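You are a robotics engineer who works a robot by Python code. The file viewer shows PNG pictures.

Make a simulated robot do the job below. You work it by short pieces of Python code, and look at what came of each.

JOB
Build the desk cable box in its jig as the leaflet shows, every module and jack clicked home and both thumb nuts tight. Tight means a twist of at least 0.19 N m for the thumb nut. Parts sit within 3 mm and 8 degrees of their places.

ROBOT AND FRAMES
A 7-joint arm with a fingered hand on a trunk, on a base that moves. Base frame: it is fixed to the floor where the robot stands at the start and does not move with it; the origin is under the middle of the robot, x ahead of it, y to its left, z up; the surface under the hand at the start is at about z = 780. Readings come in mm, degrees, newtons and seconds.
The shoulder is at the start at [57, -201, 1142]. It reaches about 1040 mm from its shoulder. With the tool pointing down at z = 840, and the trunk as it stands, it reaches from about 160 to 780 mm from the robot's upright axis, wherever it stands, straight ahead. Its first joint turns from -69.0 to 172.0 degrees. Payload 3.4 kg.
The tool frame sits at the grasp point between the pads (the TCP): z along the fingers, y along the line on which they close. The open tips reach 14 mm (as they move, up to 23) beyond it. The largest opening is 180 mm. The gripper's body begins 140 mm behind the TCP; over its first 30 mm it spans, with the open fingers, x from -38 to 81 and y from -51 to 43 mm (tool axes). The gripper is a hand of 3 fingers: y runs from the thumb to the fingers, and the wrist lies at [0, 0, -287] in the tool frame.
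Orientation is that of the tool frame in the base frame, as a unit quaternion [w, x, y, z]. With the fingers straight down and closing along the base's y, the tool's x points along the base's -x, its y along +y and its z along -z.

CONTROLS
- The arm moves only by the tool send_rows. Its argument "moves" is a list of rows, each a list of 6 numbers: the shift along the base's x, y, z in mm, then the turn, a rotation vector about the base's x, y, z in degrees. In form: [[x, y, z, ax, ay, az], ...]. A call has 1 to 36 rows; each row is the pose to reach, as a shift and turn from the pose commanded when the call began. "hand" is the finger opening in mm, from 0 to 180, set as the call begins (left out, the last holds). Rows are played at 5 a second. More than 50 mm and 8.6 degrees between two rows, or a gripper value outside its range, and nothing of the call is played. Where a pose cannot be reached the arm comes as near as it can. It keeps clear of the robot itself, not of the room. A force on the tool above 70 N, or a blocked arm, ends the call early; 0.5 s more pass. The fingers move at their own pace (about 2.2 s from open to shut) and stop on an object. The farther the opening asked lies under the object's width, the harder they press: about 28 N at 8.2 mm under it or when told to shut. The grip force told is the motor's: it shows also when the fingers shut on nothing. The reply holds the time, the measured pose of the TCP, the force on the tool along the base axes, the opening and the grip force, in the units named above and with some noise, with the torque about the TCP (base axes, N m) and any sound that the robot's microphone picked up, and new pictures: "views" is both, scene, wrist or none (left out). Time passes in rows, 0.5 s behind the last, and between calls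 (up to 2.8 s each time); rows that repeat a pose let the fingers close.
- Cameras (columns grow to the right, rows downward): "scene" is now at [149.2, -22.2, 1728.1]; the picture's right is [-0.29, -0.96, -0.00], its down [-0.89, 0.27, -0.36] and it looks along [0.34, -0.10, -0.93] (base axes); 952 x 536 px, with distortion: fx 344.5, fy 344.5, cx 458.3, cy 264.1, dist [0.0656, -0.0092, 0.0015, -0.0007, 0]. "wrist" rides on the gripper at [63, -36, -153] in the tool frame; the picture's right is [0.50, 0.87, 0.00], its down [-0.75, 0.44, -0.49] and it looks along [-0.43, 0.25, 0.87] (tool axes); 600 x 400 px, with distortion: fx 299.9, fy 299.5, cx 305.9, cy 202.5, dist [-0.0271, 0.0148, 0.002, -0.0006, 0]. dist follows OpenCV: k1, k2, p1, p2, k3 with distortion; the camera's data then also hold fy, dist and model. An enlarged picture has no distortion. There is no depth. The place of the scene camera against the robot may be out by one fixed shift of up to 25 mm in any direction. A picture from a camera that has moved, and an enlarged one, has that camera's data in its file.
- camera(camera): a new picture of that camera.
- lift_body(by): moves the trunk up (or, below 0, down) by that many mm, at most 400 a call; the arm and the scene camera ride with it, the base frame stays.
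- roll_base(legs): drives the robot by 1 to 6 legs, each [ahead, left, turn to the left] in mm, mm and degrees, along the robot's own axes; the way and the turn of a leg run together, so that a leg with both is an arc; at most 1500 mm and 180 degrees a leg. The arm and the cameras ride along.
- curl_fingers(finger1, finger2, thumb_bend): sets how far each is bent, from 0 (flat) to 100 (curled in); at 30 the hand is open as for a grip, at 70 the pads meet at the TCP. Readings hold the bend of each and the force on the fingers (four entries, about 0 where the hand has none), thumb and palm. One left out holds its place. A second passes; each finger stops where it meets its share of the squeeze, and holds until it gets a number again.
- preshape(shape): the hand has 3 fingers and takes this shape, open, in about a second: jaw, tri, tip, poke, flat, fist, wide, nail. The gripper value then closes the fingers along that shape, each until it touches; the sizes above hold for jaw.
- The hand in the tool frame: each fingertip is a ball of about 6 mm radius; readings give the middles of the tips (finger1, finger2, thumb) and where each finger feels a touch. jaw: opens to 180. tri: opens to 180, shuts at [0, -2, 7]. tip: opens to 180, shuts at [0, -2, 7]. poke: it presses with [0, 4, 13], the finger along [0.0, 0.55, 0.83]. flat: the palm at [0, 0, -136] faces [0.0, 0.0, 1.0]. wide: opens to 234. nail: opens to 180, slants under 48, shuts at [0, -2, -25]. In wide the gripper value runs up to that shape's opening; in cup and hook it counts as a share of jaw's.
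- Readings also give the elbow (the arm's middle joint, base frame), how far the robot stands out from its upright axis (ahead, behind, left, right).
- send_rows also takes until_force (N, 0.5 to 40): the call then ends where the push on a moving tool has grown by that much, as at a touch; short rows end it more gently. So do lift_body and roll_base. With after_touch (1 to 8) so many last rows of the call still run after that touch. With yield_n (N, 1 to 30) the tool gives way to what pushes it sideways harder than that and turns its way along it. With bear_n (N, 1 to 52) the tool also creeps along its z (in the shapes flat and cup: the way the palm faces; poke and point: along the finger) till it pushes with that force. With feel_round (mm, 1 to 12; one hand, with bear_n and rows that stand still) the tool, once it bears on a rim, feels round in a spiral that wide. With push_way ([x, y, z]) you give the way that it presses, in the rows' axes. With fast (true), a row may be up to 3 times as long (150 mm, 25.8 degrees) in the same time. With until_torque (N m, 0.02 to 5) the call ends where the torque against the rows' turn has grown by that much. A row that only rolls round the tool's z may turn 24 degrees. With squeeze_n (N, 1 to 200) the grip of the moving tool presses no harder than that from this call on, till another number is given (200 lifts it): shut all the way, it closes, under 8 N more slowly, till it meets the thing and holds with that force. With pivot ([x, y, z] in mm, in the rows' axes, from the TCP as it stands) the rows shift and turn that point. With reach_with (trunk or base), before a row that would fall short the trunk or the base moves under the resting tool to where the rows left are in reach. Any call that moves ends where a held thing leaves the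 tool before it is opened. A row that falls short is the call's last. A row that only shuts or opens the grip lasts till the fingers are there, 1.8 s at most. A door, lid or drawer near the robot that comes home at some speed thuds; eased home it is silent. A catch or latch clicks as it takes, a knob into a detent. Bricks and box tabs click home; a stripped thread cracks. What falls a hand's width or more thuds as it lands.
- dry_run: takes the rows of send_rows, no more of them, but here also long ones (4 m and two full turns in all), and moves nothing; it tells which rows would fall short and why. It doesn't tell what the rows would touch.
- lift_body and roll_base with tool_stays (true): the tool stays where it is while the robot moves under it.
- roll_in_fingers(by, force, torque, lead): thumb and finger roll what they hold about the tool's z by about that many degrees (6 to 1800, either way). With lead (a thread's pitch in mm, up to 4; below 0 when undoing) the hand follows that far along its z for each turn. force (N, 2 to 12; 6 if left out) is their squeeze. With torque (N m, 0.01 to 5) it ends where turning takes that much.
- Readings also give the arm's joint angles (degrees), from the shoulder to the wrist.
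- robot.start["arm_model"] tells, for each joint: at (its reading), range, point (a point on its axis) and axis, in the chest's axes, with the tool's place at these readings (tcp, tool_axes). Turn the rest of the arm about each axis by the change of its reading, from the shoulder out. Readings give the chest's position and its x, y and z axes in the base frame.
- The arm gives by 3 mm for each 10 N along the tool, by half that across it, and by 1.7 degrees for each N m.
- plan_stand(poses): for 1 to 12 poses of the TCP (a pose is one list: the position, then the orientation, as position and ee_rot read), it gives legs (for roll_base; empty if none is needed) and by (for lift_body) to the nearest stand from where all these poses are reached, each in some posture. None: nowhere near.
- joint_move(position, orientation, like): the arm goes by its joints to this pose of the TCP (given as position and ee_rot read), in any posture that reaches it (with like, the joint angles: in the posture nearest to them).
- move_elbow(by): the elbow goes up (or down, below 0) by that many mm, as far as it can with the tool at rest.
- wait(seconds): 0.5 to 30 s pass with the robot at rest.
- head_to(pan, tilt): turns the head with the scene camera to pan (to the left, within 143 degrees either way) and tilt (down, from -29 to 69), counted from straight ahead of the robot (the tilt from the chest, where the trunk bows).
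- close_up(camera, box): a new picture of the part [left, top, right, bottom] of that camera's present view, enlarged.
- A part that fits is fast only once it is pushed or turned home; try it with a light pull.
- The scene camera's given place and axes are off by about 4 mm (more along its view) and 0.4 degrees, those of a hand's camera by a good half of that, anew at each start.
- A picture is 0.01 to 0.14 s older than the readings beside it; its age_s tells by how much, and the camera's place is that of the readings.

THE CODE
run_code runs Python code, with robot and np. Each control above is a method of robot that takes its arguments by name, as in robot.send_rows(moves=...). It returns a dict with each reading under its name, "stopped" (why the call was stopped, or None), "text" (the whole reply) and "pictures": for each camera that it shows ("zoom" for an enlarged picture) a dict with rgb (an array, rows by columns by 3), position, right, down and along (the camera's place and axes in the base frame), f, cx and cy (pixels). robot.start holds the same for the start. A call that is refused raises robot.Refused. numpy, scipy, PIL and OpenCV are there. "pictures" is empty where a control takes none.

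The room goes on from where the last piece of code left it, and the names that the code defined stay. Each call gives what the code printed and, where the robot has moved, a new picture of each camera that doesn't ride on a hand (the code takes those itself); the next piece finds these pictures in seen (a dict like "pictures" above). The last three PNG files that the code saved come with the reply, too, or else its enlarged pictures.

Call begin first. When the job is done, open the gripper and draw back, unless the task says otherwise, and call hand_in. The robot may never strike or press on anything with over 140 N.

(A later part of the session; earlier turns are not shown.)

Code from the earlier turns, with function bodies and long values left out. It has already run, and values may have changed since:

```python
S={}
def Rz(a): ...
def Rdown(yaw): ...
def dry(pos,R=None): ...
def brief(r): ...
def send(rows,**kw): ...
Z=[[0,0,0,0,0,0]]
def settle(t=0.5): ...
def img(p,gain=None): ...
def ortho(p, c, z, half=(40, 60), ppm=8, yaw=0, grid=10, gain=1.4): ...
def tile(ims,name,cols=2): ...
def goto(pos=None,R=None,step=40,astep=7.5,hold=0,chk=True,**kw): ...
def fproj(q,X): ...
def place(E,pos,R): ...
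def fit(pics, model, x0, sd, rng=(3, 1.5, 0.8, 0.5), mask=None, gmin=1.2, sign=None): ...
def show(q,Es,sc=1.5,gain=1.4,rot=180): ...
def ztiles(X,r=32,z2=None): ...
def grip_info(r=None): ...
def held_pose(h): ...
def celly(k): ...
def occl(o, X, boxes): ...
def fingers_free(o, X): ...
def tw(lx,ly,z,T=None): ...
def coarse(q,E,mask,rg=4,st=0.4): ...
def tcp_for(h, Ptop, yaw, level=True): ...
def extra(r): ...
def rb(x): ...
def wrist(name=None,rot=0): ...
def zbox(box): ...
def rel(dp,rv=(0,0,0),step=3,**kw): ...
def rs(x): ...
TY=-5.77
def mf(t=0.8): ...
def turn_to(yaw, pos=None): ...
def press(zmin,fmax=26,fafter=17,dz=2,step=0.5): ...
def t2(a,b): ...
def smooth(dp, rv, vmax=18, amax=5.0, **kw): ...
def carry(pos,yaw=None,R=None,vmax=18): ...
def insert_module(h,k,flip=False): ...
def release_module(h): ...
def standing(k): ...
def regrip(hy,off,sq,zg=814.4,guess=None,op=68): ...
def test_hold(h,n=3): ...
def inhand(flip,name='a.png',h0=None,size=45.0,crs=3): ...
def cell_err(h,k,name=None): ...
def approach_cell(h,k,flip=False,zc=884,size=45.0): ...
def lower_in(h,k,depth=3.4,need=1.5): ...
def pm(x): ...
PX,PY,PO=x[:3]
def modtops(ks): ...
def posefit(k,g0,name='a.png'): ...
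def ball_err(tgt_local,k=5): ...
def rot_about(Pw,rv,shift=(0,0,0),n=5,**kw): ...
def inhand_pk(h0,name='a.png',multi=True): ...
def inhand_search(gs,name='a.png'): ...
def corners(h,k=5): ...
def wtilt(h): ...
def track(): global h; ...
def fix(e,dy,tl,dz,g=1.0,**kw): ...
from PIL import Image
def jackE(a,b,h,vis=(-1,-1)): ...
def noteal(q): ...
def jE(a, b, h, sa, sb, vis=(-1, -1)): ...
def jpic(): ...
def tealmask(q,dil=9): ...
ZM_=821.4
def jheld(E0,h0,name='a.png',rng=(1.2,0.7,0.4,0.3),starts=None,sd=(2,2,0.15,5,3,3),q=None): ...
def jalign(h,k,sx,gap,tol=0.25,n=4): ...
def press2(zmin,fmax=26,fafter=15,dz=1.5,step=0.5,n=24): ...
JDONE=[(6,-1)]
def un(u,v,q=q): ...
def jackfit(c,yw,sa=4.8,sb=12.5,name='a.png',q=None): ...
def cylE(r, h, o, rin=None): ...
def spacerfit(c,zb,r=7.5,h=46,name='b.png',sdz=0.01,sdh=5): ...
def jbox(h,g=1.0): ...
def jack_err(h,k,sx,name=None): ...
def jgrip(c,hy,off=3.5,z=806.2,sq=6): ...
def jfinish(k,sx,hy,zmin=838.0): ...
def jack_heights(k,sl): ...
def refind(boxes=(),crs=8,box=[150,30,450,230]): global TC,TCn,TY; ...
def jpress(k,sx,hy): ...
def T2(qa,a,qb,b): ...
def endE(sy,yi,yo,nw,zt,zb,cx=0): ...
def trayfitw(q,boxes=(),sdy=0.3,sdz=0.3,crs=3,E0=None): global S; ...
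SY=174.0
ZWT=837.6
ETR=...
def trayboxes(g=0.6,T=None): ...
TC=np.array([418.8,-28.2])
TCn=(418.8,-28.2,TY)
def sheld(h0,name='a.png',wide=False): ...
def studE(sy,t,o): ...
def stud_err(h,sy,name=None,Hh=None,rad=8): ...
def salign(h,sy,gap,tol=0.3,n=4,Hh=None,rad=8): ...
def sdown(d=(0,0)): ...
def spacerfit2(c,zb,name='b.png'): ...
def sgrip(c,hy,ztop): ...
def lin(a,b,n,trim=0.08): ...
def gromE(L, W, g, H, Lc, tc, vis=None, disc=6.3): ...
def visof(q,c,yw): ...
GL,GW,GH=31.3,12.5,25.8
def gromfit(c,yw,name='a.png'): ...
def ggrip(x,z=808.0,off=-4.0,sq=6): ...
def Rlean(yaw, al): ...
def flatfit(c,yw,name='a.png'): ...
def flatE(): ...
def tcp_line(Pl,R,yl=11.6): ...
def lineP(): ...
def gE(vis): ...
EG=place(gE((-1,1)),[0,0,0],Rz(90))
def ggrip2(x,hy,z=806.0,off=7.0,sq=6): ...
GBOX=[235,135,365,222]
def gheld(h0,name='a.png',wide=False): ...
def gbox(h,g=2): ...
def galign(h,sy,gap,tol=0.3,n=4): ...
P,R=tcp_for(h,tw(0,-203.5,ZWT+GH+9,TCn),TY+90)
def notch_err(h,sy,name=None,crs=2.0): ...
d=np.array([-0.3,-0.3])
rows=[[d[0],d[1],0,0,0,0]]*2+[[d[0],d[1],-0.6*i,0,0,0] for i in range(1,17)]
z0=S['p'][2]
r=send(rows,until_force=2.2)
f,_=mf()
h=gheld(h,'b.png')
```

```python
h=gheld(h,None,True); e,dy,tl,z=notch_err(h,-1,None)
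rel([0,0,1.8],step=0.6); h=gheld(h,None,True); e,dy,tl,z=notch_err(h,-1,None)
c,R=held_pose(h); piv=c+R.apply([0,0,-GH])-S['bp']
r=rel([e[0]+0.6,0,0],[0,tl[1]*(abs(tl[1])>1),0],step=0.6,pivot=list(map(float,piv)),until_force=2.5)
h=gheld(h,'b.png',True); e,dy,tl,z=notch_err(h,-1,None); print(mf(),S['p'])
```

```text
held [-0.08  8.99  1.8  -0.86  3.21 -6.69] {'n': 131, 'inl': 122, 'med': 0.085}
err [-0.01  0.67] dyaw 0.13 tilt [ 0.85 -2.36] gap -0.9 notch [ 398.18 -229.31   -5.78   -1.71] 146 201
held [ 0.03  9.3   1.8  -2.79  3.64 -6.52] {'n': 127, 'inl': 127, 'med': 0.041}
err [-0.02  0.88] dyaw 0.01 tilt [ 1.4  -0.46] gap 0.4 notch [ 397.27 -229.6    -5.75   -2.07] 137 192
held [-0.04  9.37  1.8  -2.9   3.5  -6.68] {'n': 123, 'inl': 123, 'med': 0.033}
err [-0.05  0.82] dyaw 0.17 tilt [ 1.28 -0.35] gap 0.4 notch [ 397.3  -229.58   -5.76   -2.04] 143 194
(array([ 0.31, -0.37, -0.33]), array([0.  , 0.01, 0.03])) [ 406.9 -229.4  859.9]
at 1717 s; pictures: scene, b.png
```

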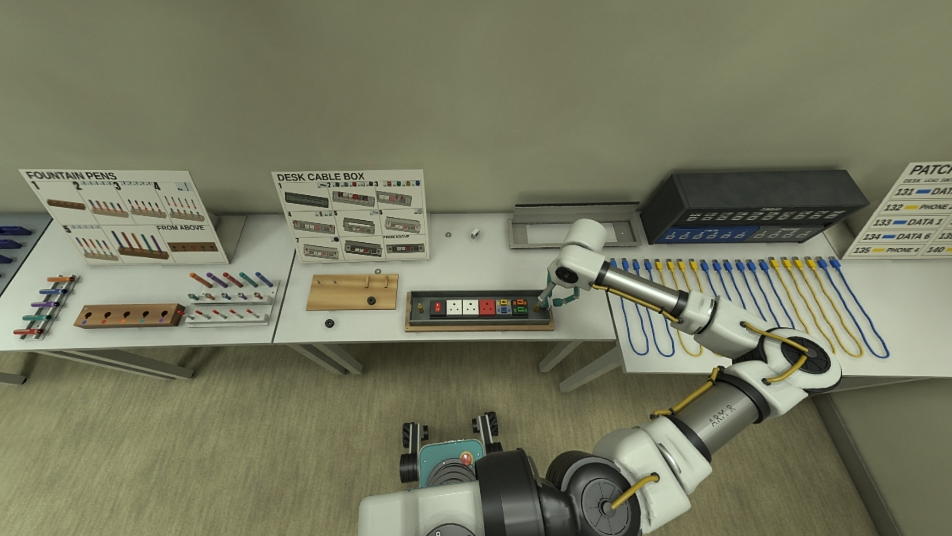

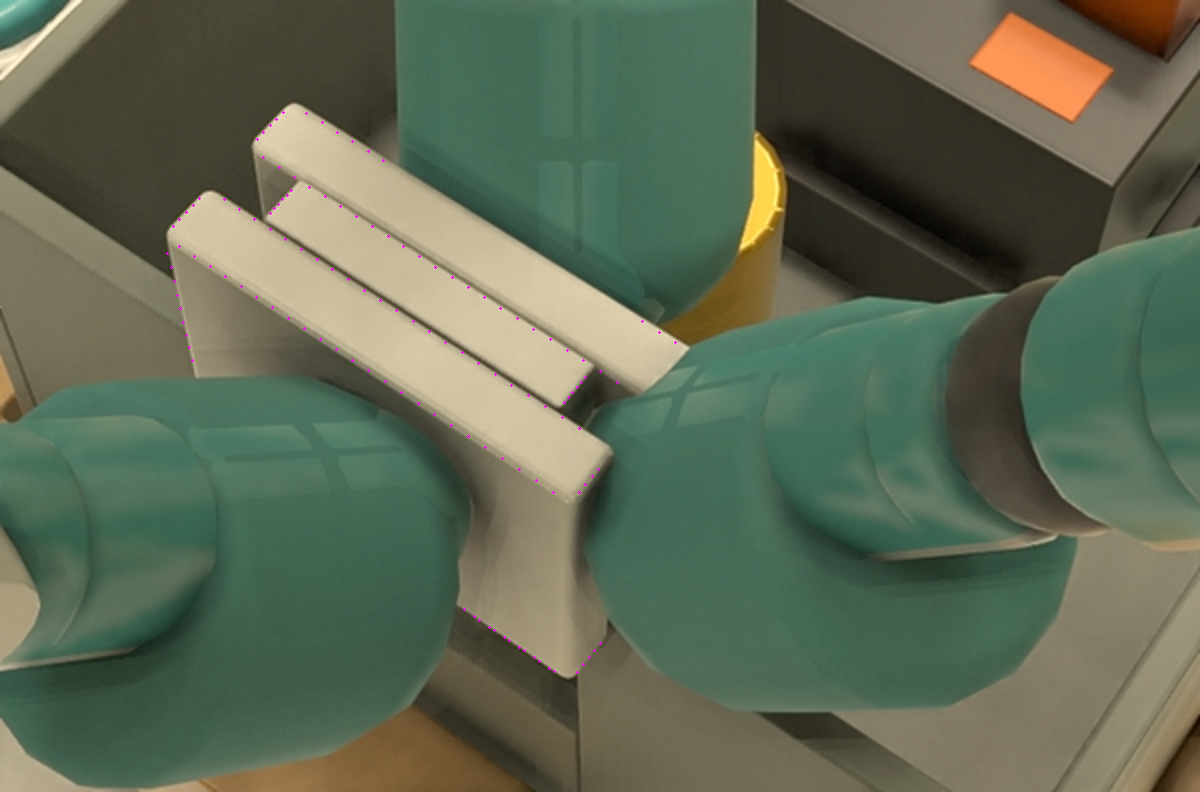

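```python
rel([0.6,0.8,0],step=0.6); h=gheld(h,'a.png'); e,dy,tl,z=notch_err(h,-1,None)
d=np.array([e[0]+0.5,e[1]])*0.7
rows=[[d[0],d[1],0,0,0,0]]*2+[[d[0],d[1],-0.6*i,0,0,0] for i in range(1,17)]
z0=S['p'][2]; r=send(rows,until_force=2.2); extra(r); print(z0,brief(r))
f,_=mf(); print(f,grip_info())
h=gheld(h,'b.png',True); e,dy,tl,z=notch_err(h,-1,None)
```

```text
held [-0.05  9.42  1.8  -2.86  5.18 -6.78] {'n': 130, 'inl': 130, 'med': 0.038}
err [-0.16  0.92] dyaw 0.19 tilt [ 2.96 -0.45] gap 0.6 notch [ 396.78 -229.43   -5.77   -1.52] 143 201
  ! stopped in row 18: the force on the tool changed by as much as was asked; the commanded pose now lies on the row's line, as far along as the tool got
860.1 t=1723.6 pos=[ 407.6 -229.6  851.7] F=[-0.5, -1.6, 0.7] T=[0.0, -0.01, 0.01] w=13.9 g=6.0 stop=stopped in row 18: the force on the tool changed by as much as was asked; the commanded pose now lies on the row's line, as far along as the tool got
[-0.25 -2.2   1.25] w=13.7 g=5.9 ff=[6.2, 4.2, 0.0, 0.1] tips=[[12.2, 7.2, 6.5], [-9.4, 3.7, 7.4], [0.2, -7.4, 5.7]] touch=[[7.8, 7.0, 6.8], [-5.0, 4.3, 6.0], [1.5, -6.9, 7.2]] F=[-0.25, -2.2, 1.25]
held [-0.73 10.43  1.8  -4.96  5.23 -6.63] {'n': 132, 'inl': 132, 'med': 0.034}
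err [-0.93  1.62] dyaw 0.05 tilt [3.11 1.61] gap -8.0 notch [ 397.1  -229.71   -5.86   -1.12] 106 140
at 1725 s; pictures: scene, a.png, b.png
```

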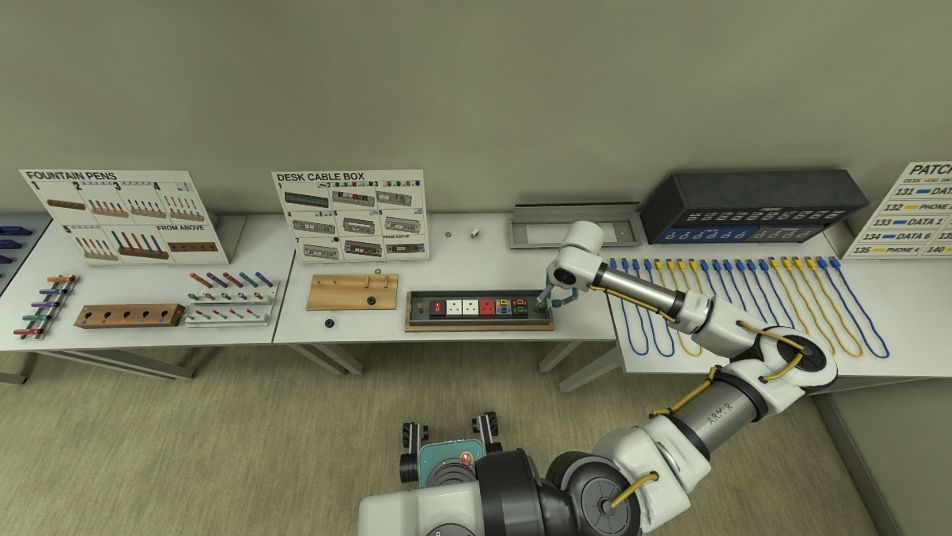

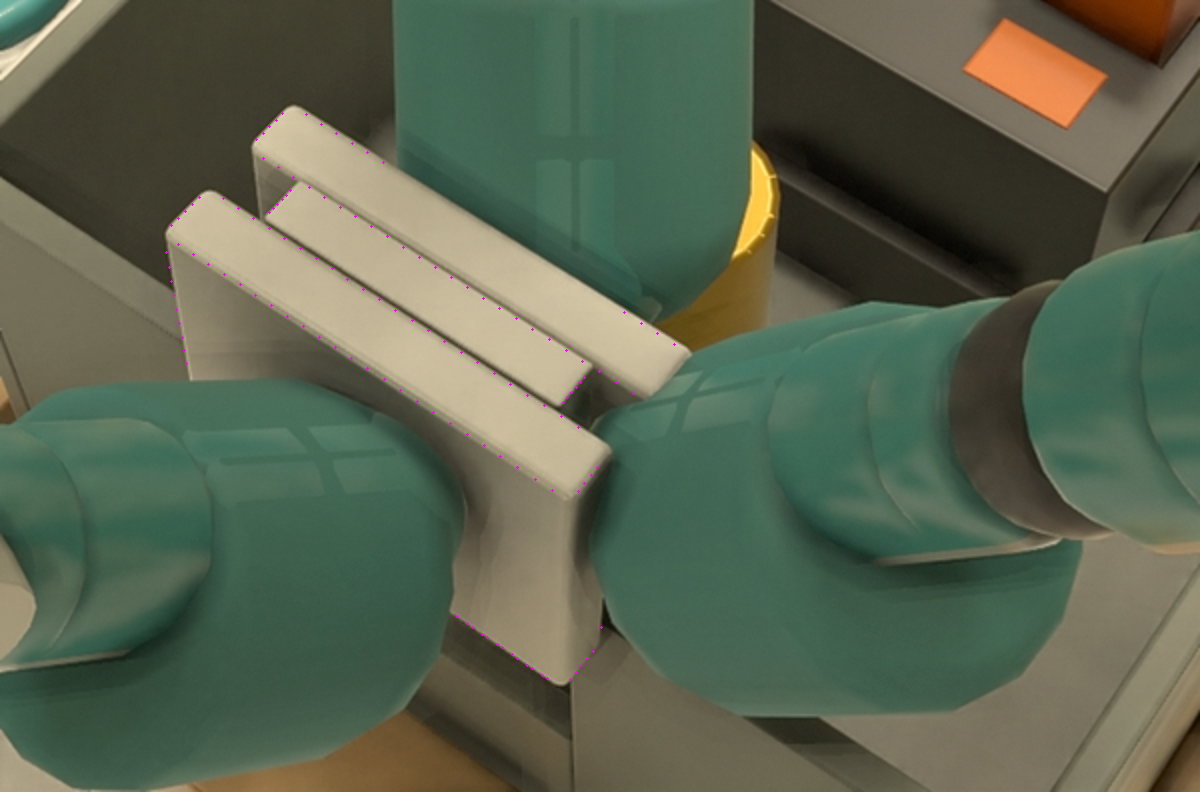

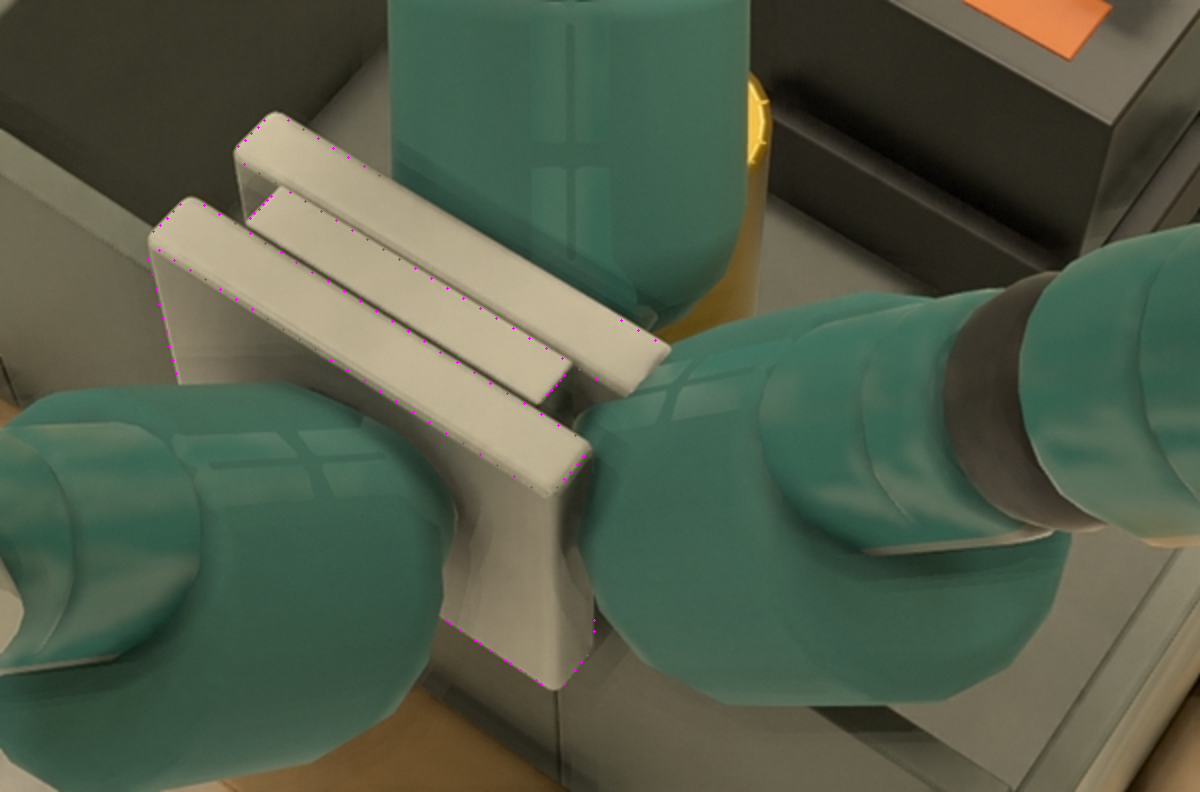

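```python
rel([0,-1.0,-0.8],step=0.5); print(mf())
r=send(Z*6,hand=19,squeeze_n=200); extra(r); settle(0.6); print(grip_info())
q1=zbox(GBOX)
rel([0,0,28],step=4,until_force=4); r=send(Z*4,hand=70); settle(0.6)
q2=ztiles(tw(0,-203.5,825,TCn),30)
tile([img(q,1.5).rotate(180).resize((900,600),Image.BICUBIC) for q in (q1,q2)],'a.png',2)
```

```text
(array([-0.24, -0.09,  1.02]), array([-0.04, -0.03,  0.  ]))
w=17.0 g=0.1 ff=[0.0, 0.1, 0.0, 0.1] tips=[[11.3, 6.5, 6.3], [-13.6, 6.5, 6.5], [0.0, -11.3, 6.3]] touch=[None, None, [3.8, -12.0, 12.4]] F=[-0.61, 0.2, 1.57]
at 1733 s; pictures: scene, a.png
```

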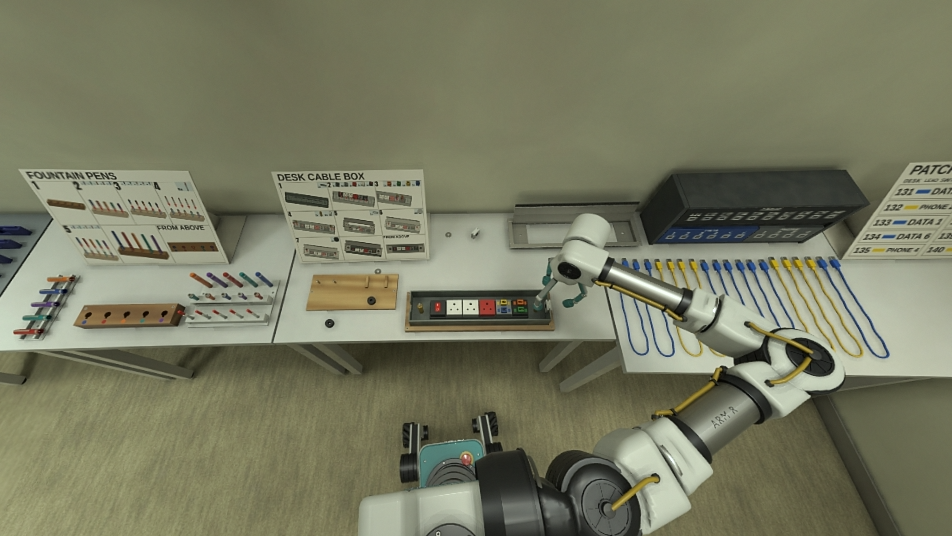

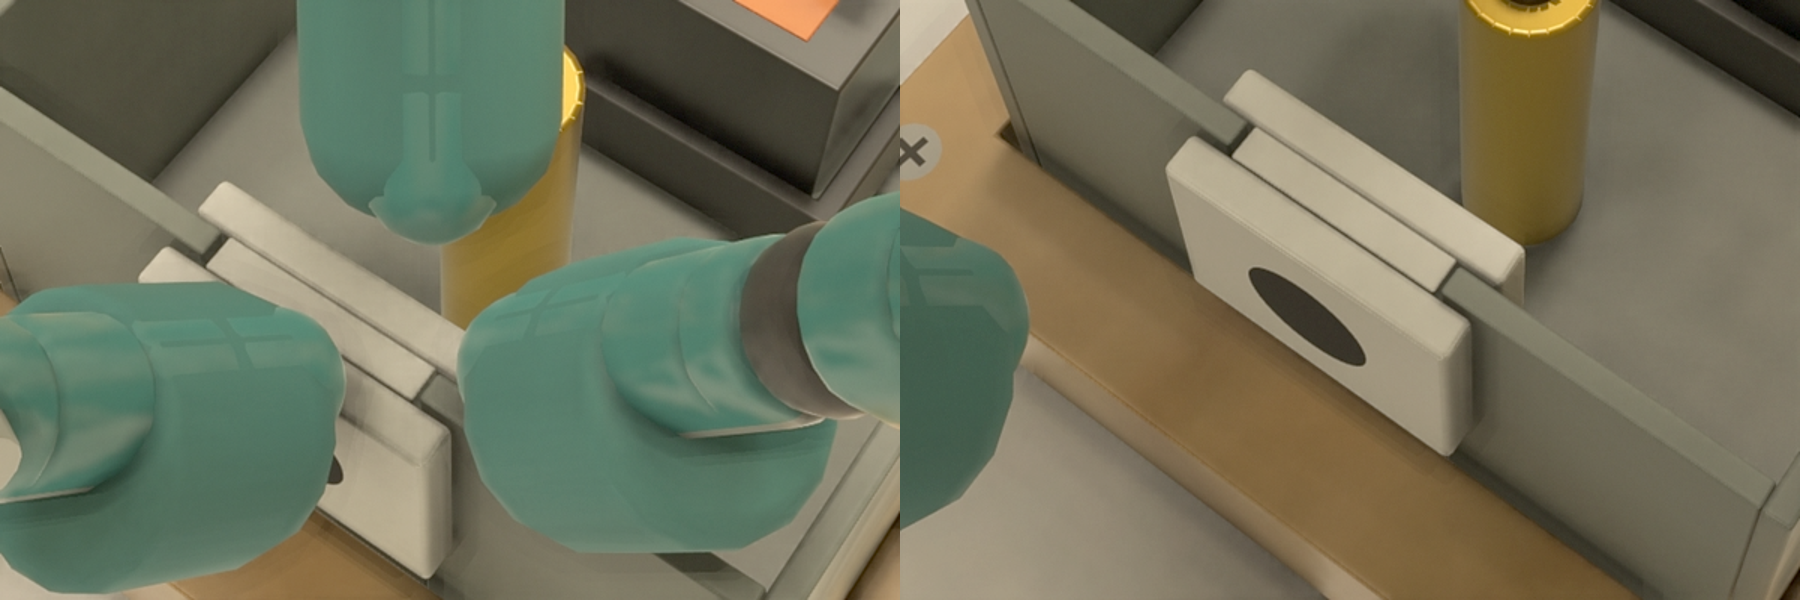

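```python
goto([S['p'][0],S['p'][1],930],Rdown(TY+90),hand=36); S['yaw']=TY+90
turn_to(-135,[600,-60,930]); print(dry([688,-51,806],Rdown(-135)))
goto([688,-51,930],Rdown(-135),step=20,until_force=4); goto([688,-51,850],Rdown(-135),step=15,until_force=3)
settle(0.6); q=ztiles([693,-56,795],28); ortho(q,(693,-56),807,(25,25),14,0,5).save('b.png')
x=gromfit((693.5,-55.5),-45.); wrist('w.png',180);
```

```text
every row is in reach
[696.18 -55.68 -46.32] {'n': 163, 'inl': 151, 'med': 0.083}
at 1751 s; pictures: scene, b.png, a.png, w.png
```

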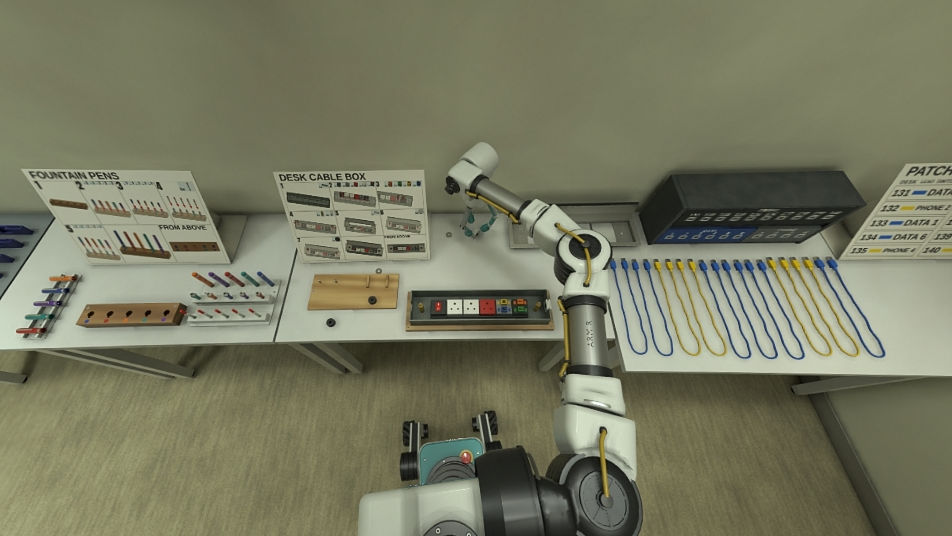

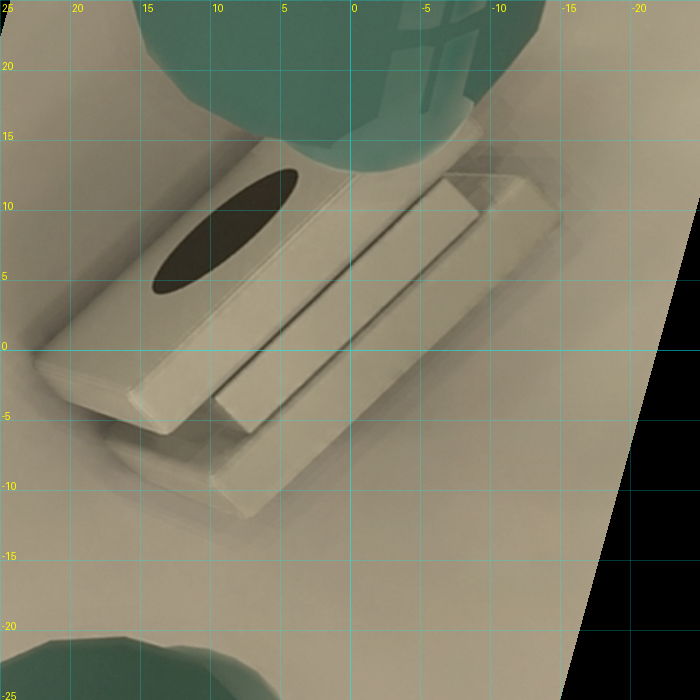

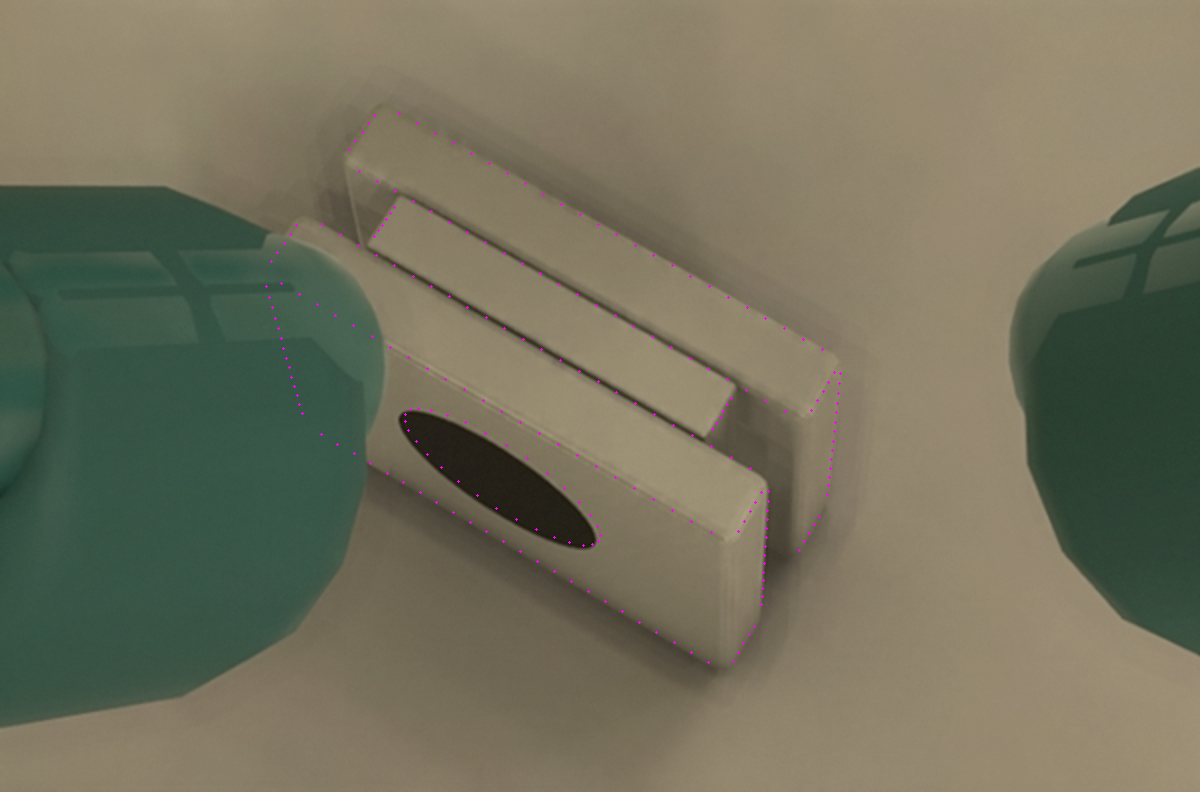

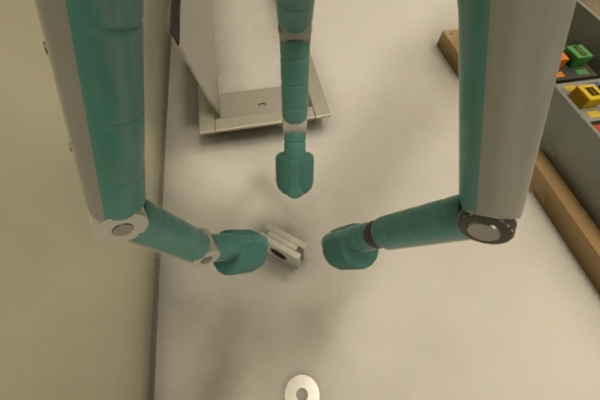

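```python
hy=x[2]-90; hz=ggrip2(x,hy)
smooth([0,0,5],[0,0,0],2); print(grip_info())
h=gheld([0,9,hz+0.3,-3,0,0],'a.png',True)
zl=S['p'][2]+2
carry([620,-25,zl],-120,vmax=12); print(grip_info()); h=gheld(h,'b.png',True)
```

```text
[696.08 -55.52 -46.1 ] {'n': 168, 'inl': 166, 'med': 0.077}
[695.96 -55.58 -46.16] {'n': 185, 'inl': 183, 'med': 0.072}
e [-0.05  1.09  0.03]
[696.91 -55.7  -46.39] {'n': 192, 'inl': 192, 'med': 0.07}
e [-0.22  0.5   0.51]
w=11.3 g=6.1 ff=[6.5, 6.2, 0.0, 0.0] tips=[[10.2, 5.2, 6.7], [-11.0, 5.6, 6.5], [-0.4, -8.6, 7.0]] touch=[[6.0, 4.8, 6.9], [-6.6, 6.3, 7.5], [-0.2, -6.5, 5.7]] F=[-0.14, 0.25, -0.16]
w=11.3 g=5.8 ff=[6.7, 6.2, 0.1, 0.0] tips=[[10.2, 5.2, 6.7], [-11.0, 5.6, 6.5], [-0.4, -8.6, 7.0]] touch=[[6.4, 5.8, 7.1], [-6.9, 6.6, 7.7], [0.2, -6.8, 4.9]] F=[-0.6, 0.2, 0.5]
held [ 0.54  7.5   2.    0.58 -0.31  0.11] {'n': 112, 'inl': 111, 'med': 0.037}
w=11.3 g=5.6 ff=[6.6, 6.2, 0.0, 0.0] tips=[[10.2, 5.2, 6.7], [-11.0, 5.6, 6.5], [-0.4, -8.6, 7.0]] touch=[[6.1, 4.7, 7.0], [-6.9, 5.9, 7.1], [-0.3, -6.8, 5.1]] F=[0.0, 0.3, -0.9]
held [ 0.51  7.54  2.    0.66 -0.43  0.06] {'n': 117, 'inl': 117, 'med': 0.032}
at 1768 s; pictures: scene, a.png, b.png
```

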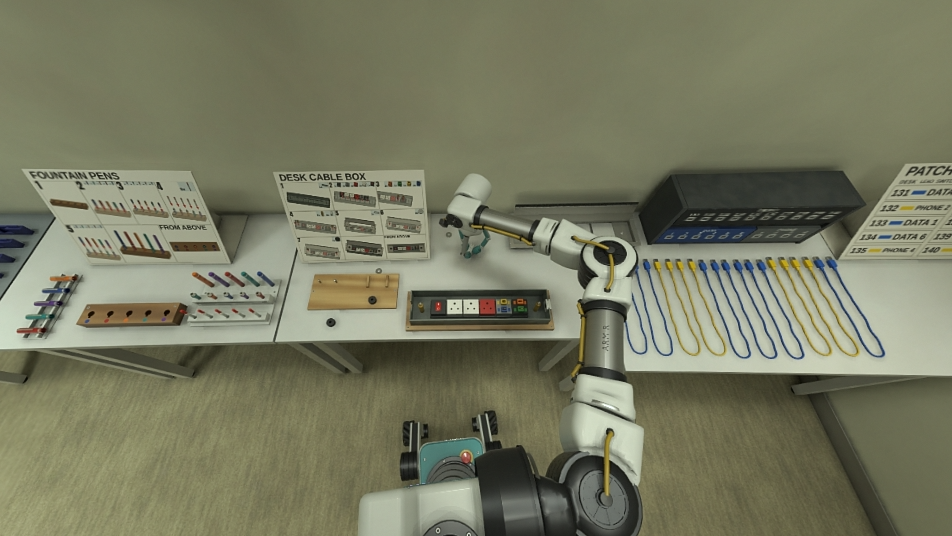

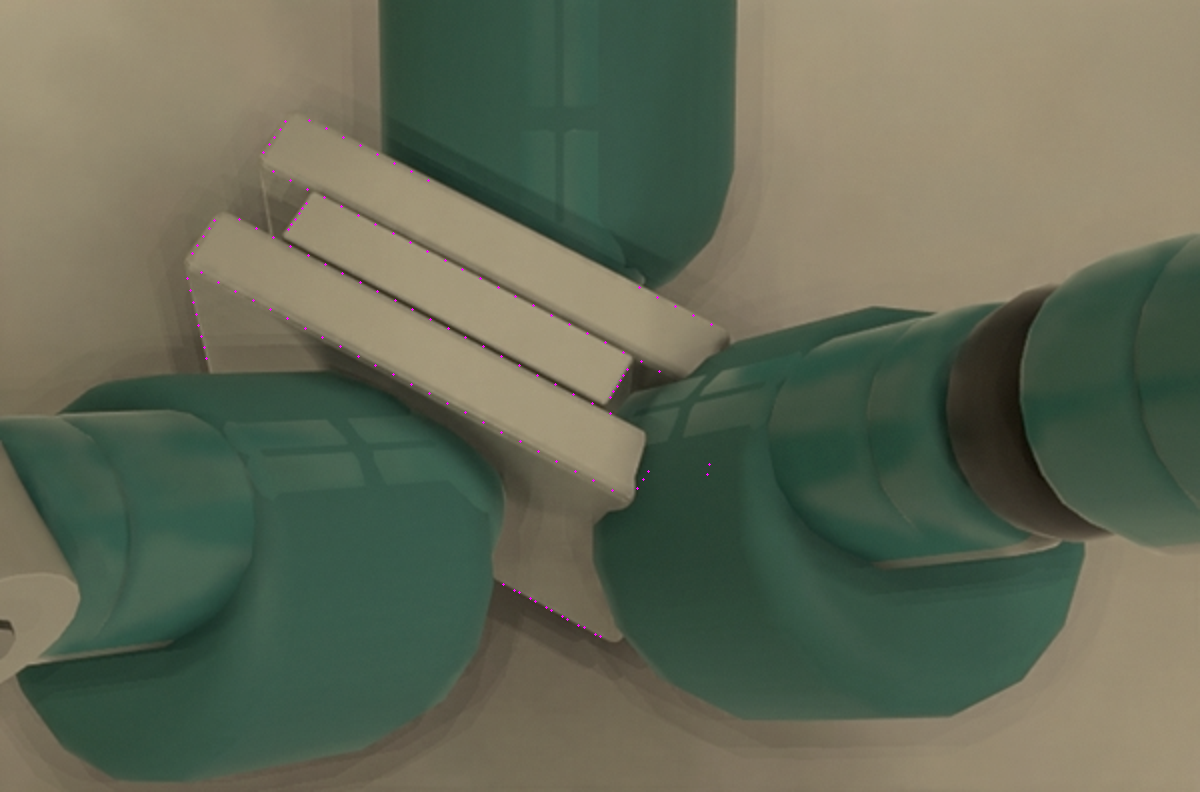

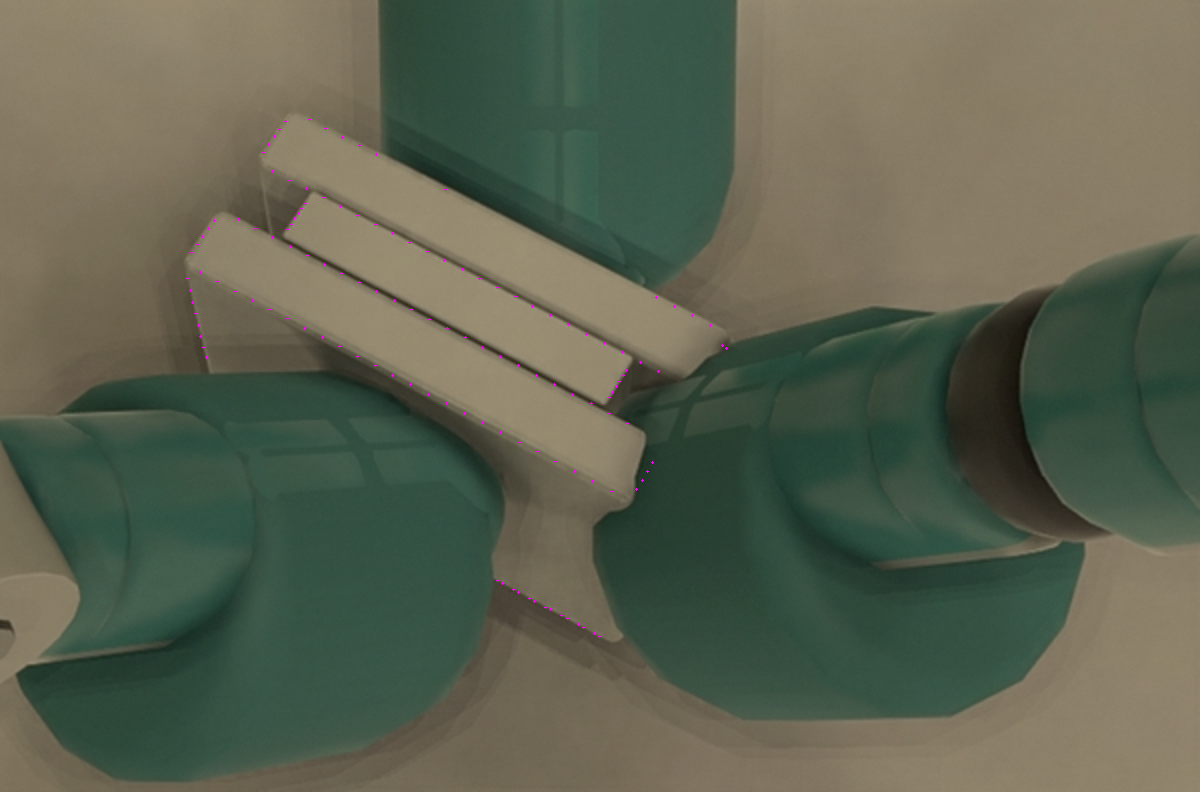

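```python
carry([552,10,zl],TY-90,vmax=12); carry([550,130,zl+4],vmax=12); print(grip_info())
P,R=tcp_for(h,tw(0,203.5,ZWT+GH+9,TCn),TY-90)
carry([550,140,P[2]+3],vmax=9); carry([495,200,P[2]+3],vmax=12); carry(P,None,R,vmax=9); print(grip_info())
h=gheld(h,'b.png'); notch_err(h,1,'a.png',crs=4);
```

```text
w=12.9 g=5.9 ff=[6.7, 6.5, 0.0, 0.0] tips=[[10.2, 5.2, 6.7], [-11.0, 5.6, 6.5], [-0.2, -10.5, 5.9]] touch=[[6.2, 4.3, 7.1], [-7.4, 6.2, 7.0], [-0.4, -6.6, 4.3]] F=[0.7, 0.2, -0.8]
w=13.0 g=6.6 ff=[6.8, 6.4, 0.0, 0.0] tips=[[10.2, 5.2, 6.7], [-11.0, 5.6, 6.5], [-0.2, -10.5, 5.9]] touch=[[5.6, 4.7, 6.9], [-7.4, 6.3, 6.8], [-0.4, -7.2, 4.0]] F=[-0.1, -1.0, -0.1]
held [ 0.44  7.78  2.   -0.65 -1.07 -0.33] {'n': 111, 'inl': 110, 'med': 0.049}
err [-0.58 -0.01] dyaw 0.47 tilt [ 0.53 -0.9 ] gap 9.5 notch [440.34 173.35  -5.85  -0.9 ] 134 193
at 1784 s; pictures: scene, b.png, a.png
```

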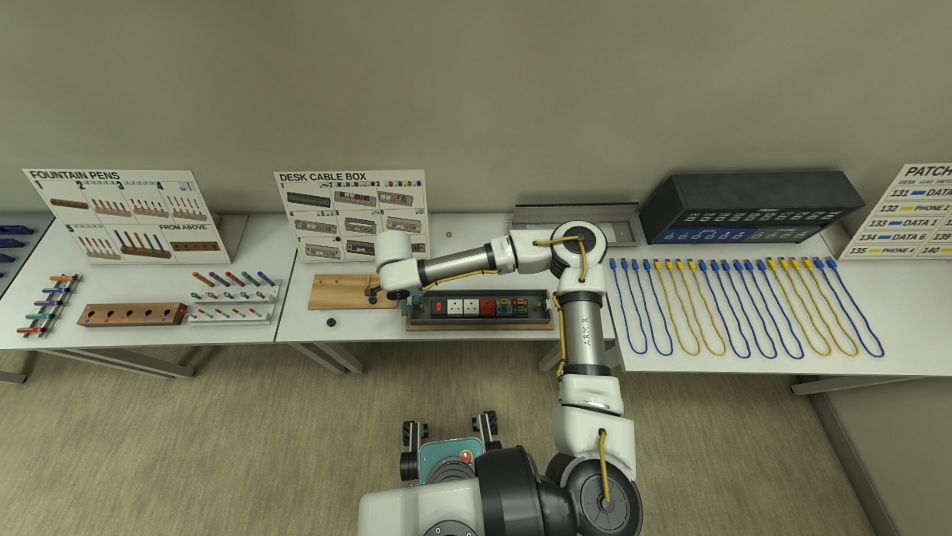

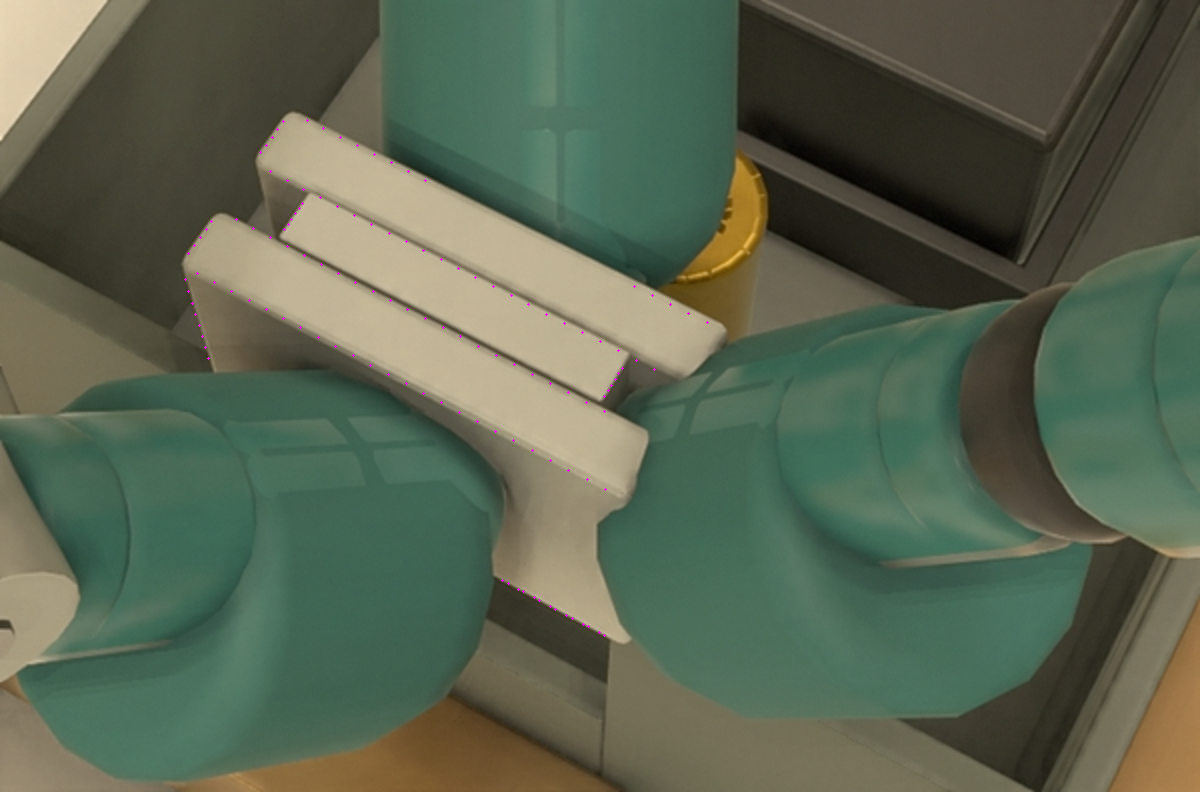

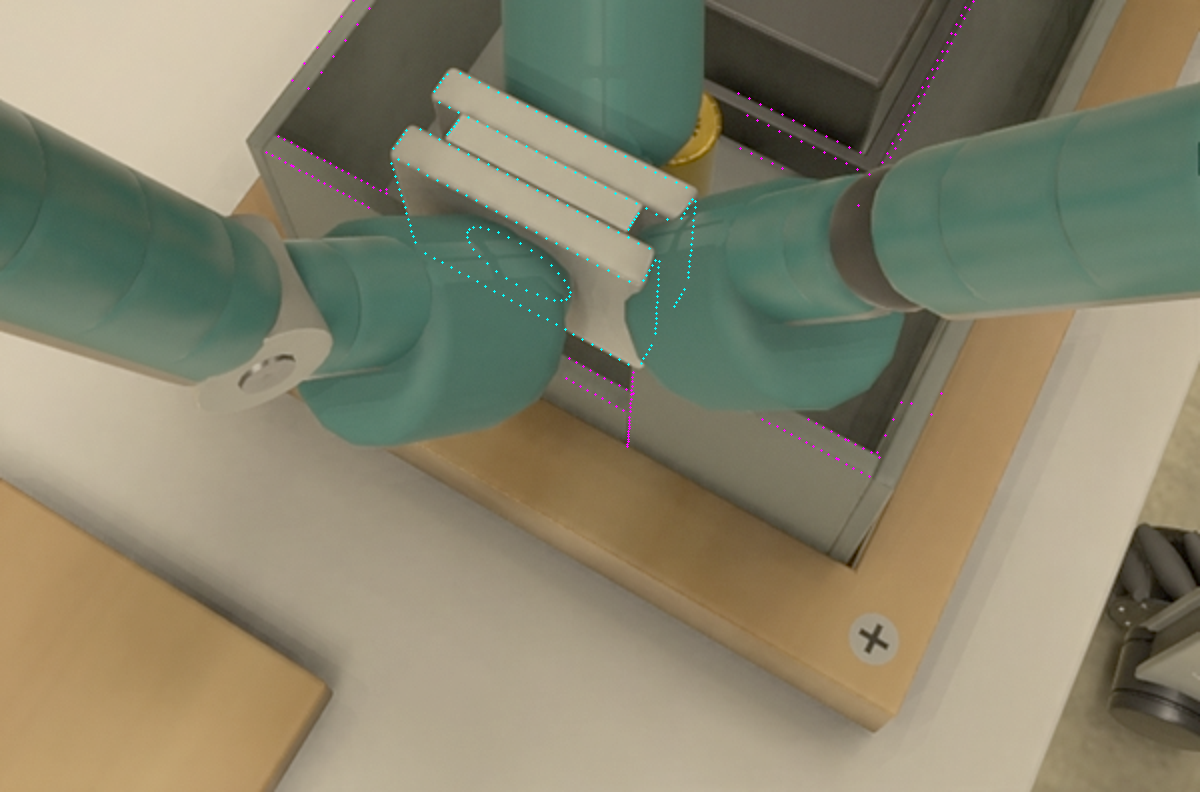

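```python
tg=np.array([0.5,-0.65])
for i in range(4):
    h=gheld(h,None); e,dy,tl,z=notch_err(h,1); e=e-tg
    if np.linalg.norm(e)<0.3 and abs(z-3.5)<1: break
    c,R=held_pose(h); piv=c+R.apply([0,0,-GH])-S['bp']
    r=rel([e[0]*0.85,e[1]*0.85,3.5-z if abs(z-3.5)>0.9 else 0],[0,0,dy*(abs(dy)>0.5)],pivot=list(map(float,piv)),until_force=2.5)
else:
    h=gheld(h,None); e,dy,tl,z=notch_err(h,1); e=e-tg
d=e*0.7
rows=[[d[0],d[1],0,0,0,0]]*2+[[d[0],d[1],-0.6*i,0,0,0] for i in range(1,20)]
z0=S['p'][2]; r=send(rows,until_force=2.2); extra(r); print(z0,brief(r))
f,_=mf(); print(f,grip_info())
h=gheld(h,'b.png',True); e,dy,tl,z=notch_err(h,1,None)
```

```text
held [ 0.45  7.78  2.   -0.67 -1.02 -0.25] {'n': 119, 'inl': 114, 'med': 0.063}
err [-0.65  0.06] dyaw 0.41 tilt [ 0.49 -0.91] gap 9.4 notch [440.28 173.36  -5.83  -0.81] 129 197
held [ 0.46  7.77  2.   -0.16 -2.45  0.15] {'n': 104, 'inl': 104, 'med': 0.029}
err [0.51 0.35] dyaw 0.02 tilt [ 1.94 -0.5 ] gap 3.3 notch [439.92 173.71  -5.79   0.08] 127 185
held [ 0.46  7.76  2.   -0.12 -2.46  0.14] {'n': 108, 'inl': 108, 'med': 0.033}
err [ 0.19 -0.89] dyaw 0.11 tilt [ 1.98 -0.51] gap 3.3 notch [440.1  173.5   -5.74  -0.01] 124 174
held [ 0.44  7.77  2.   -0.46 -1.04 -0.22] {'n': 112, 'inl': 109, 'med': 0.043}
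err [ 0.36 -0.77] dyaw 0.46 tilt [ 0.52 -0.64] gap 3.3 notch [439.24 173.98  -5.79   0.19] 119 171
  ! stopped in row 16: the force on the tool changed by as much as was asked; the commanded pose now lies on the row's line, as far along as the tool got
864.9 t=1792.0 pos=[431.1 175.8 859.3] F=[0.7, 0.3, -1.4] T=[-0.02, -0.04, 0.0] w=13.2 g=6.3 stop=stopped in row 16: the force on the tool changed by as much as was asked; the commanded pose now lies on the row's line, as far along as the tool got
[ 0.51 -0.22 -0.22] w=13.2 g=5.7 ff=[6.6, 6.5, 0.0, 0.0] tips=[[10.2, 5.2, 6.7], [-11.0, 5.6, 6.5], [-0.2, -10.5, 5.9]] touch=[[5.9, 4.5, 7.5], [-6.9, 5.9, 7.2], [-0.5, -6.4, 3.7]] F=[0.51, -0.22, -0.22]
held [ 0.39  7.76  2.    0.33 -1.7  -0.06] {'n': 109, 'inl': 105, 'med': 0.046}
err [ 0.03 -0.66] dyaw 0.31 tilt [1.24 0.05] gap -2.7 notch [439.2  173.89  -5.78   0.58] 113 155
at 1793 s; pictures: scene, b.png
```

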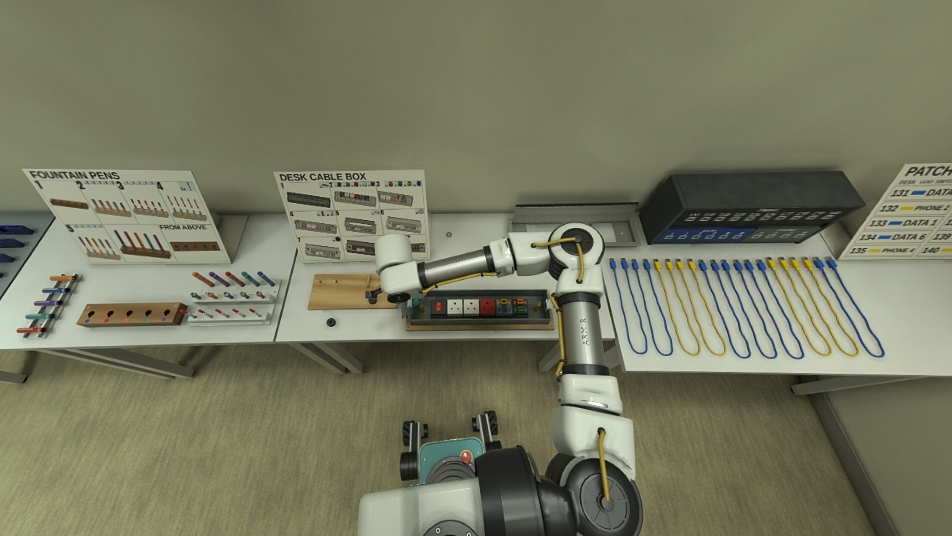

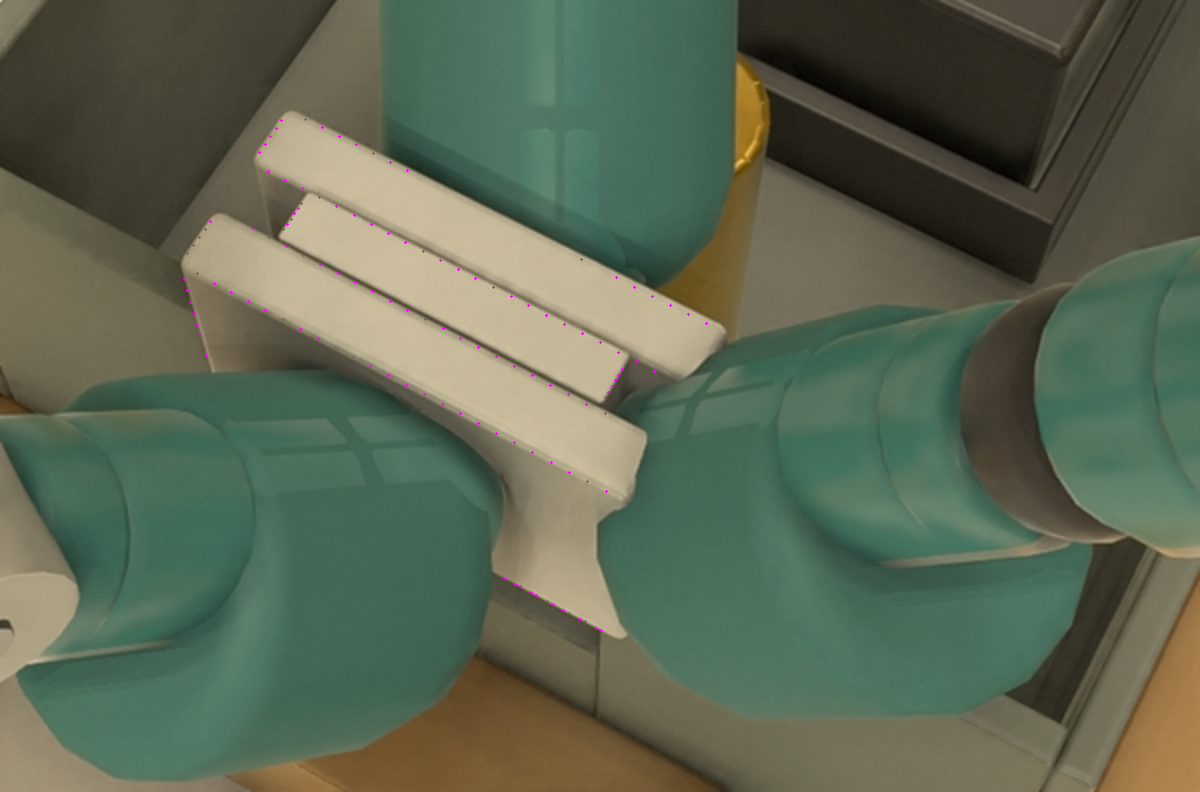

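```python
n=int((S['p'][2]-850.5)/0.6)
r=send([[0,0,-0.6*i,0,0,0] for i in range(1,n+1)],until_force=2.5); extra(r); print(brief(r))
f,_=mf(); print(f,grip_info())
h=gheld(h,'b.png',True); e,dy,tl,z=notch_err(h,1,None)
```

```text
t=1796.6 pos=[431.1 176.2 850. ] F=[1.3, -1.6, 1.0] T=[0.0, 0.01, 0.03] w=13.3 g=5.8 stop=None
[ 0.75 -1.09  1.87] w=13.8 g=5.9 ff=[6.5, 6.7, 0.0, 0.0] tips=[[10.2, 5.2, 6.7], [-11.0, 5.6, 6.5], [0.5, -9.1, 6.3]] touch=[[5.3, 4.6, 6.5], [-6.5, 6.3, 7.9], [-0.1, -8.4, 5.2]] F=[0.75, -1.09, 1.87]
held [ 0.5   8.    2.    2.32 -4.95  0.75] {'n': 106, 'inl': 106, 'med': 0.038}
err [-0.68  0.91] dyaw -0.38 tilt [4.68 1.71] gap -10.6 notch [439.47 173.71  -5.69  -0.63] 87 152
at 1798 s; pictures: scene, b.png
```

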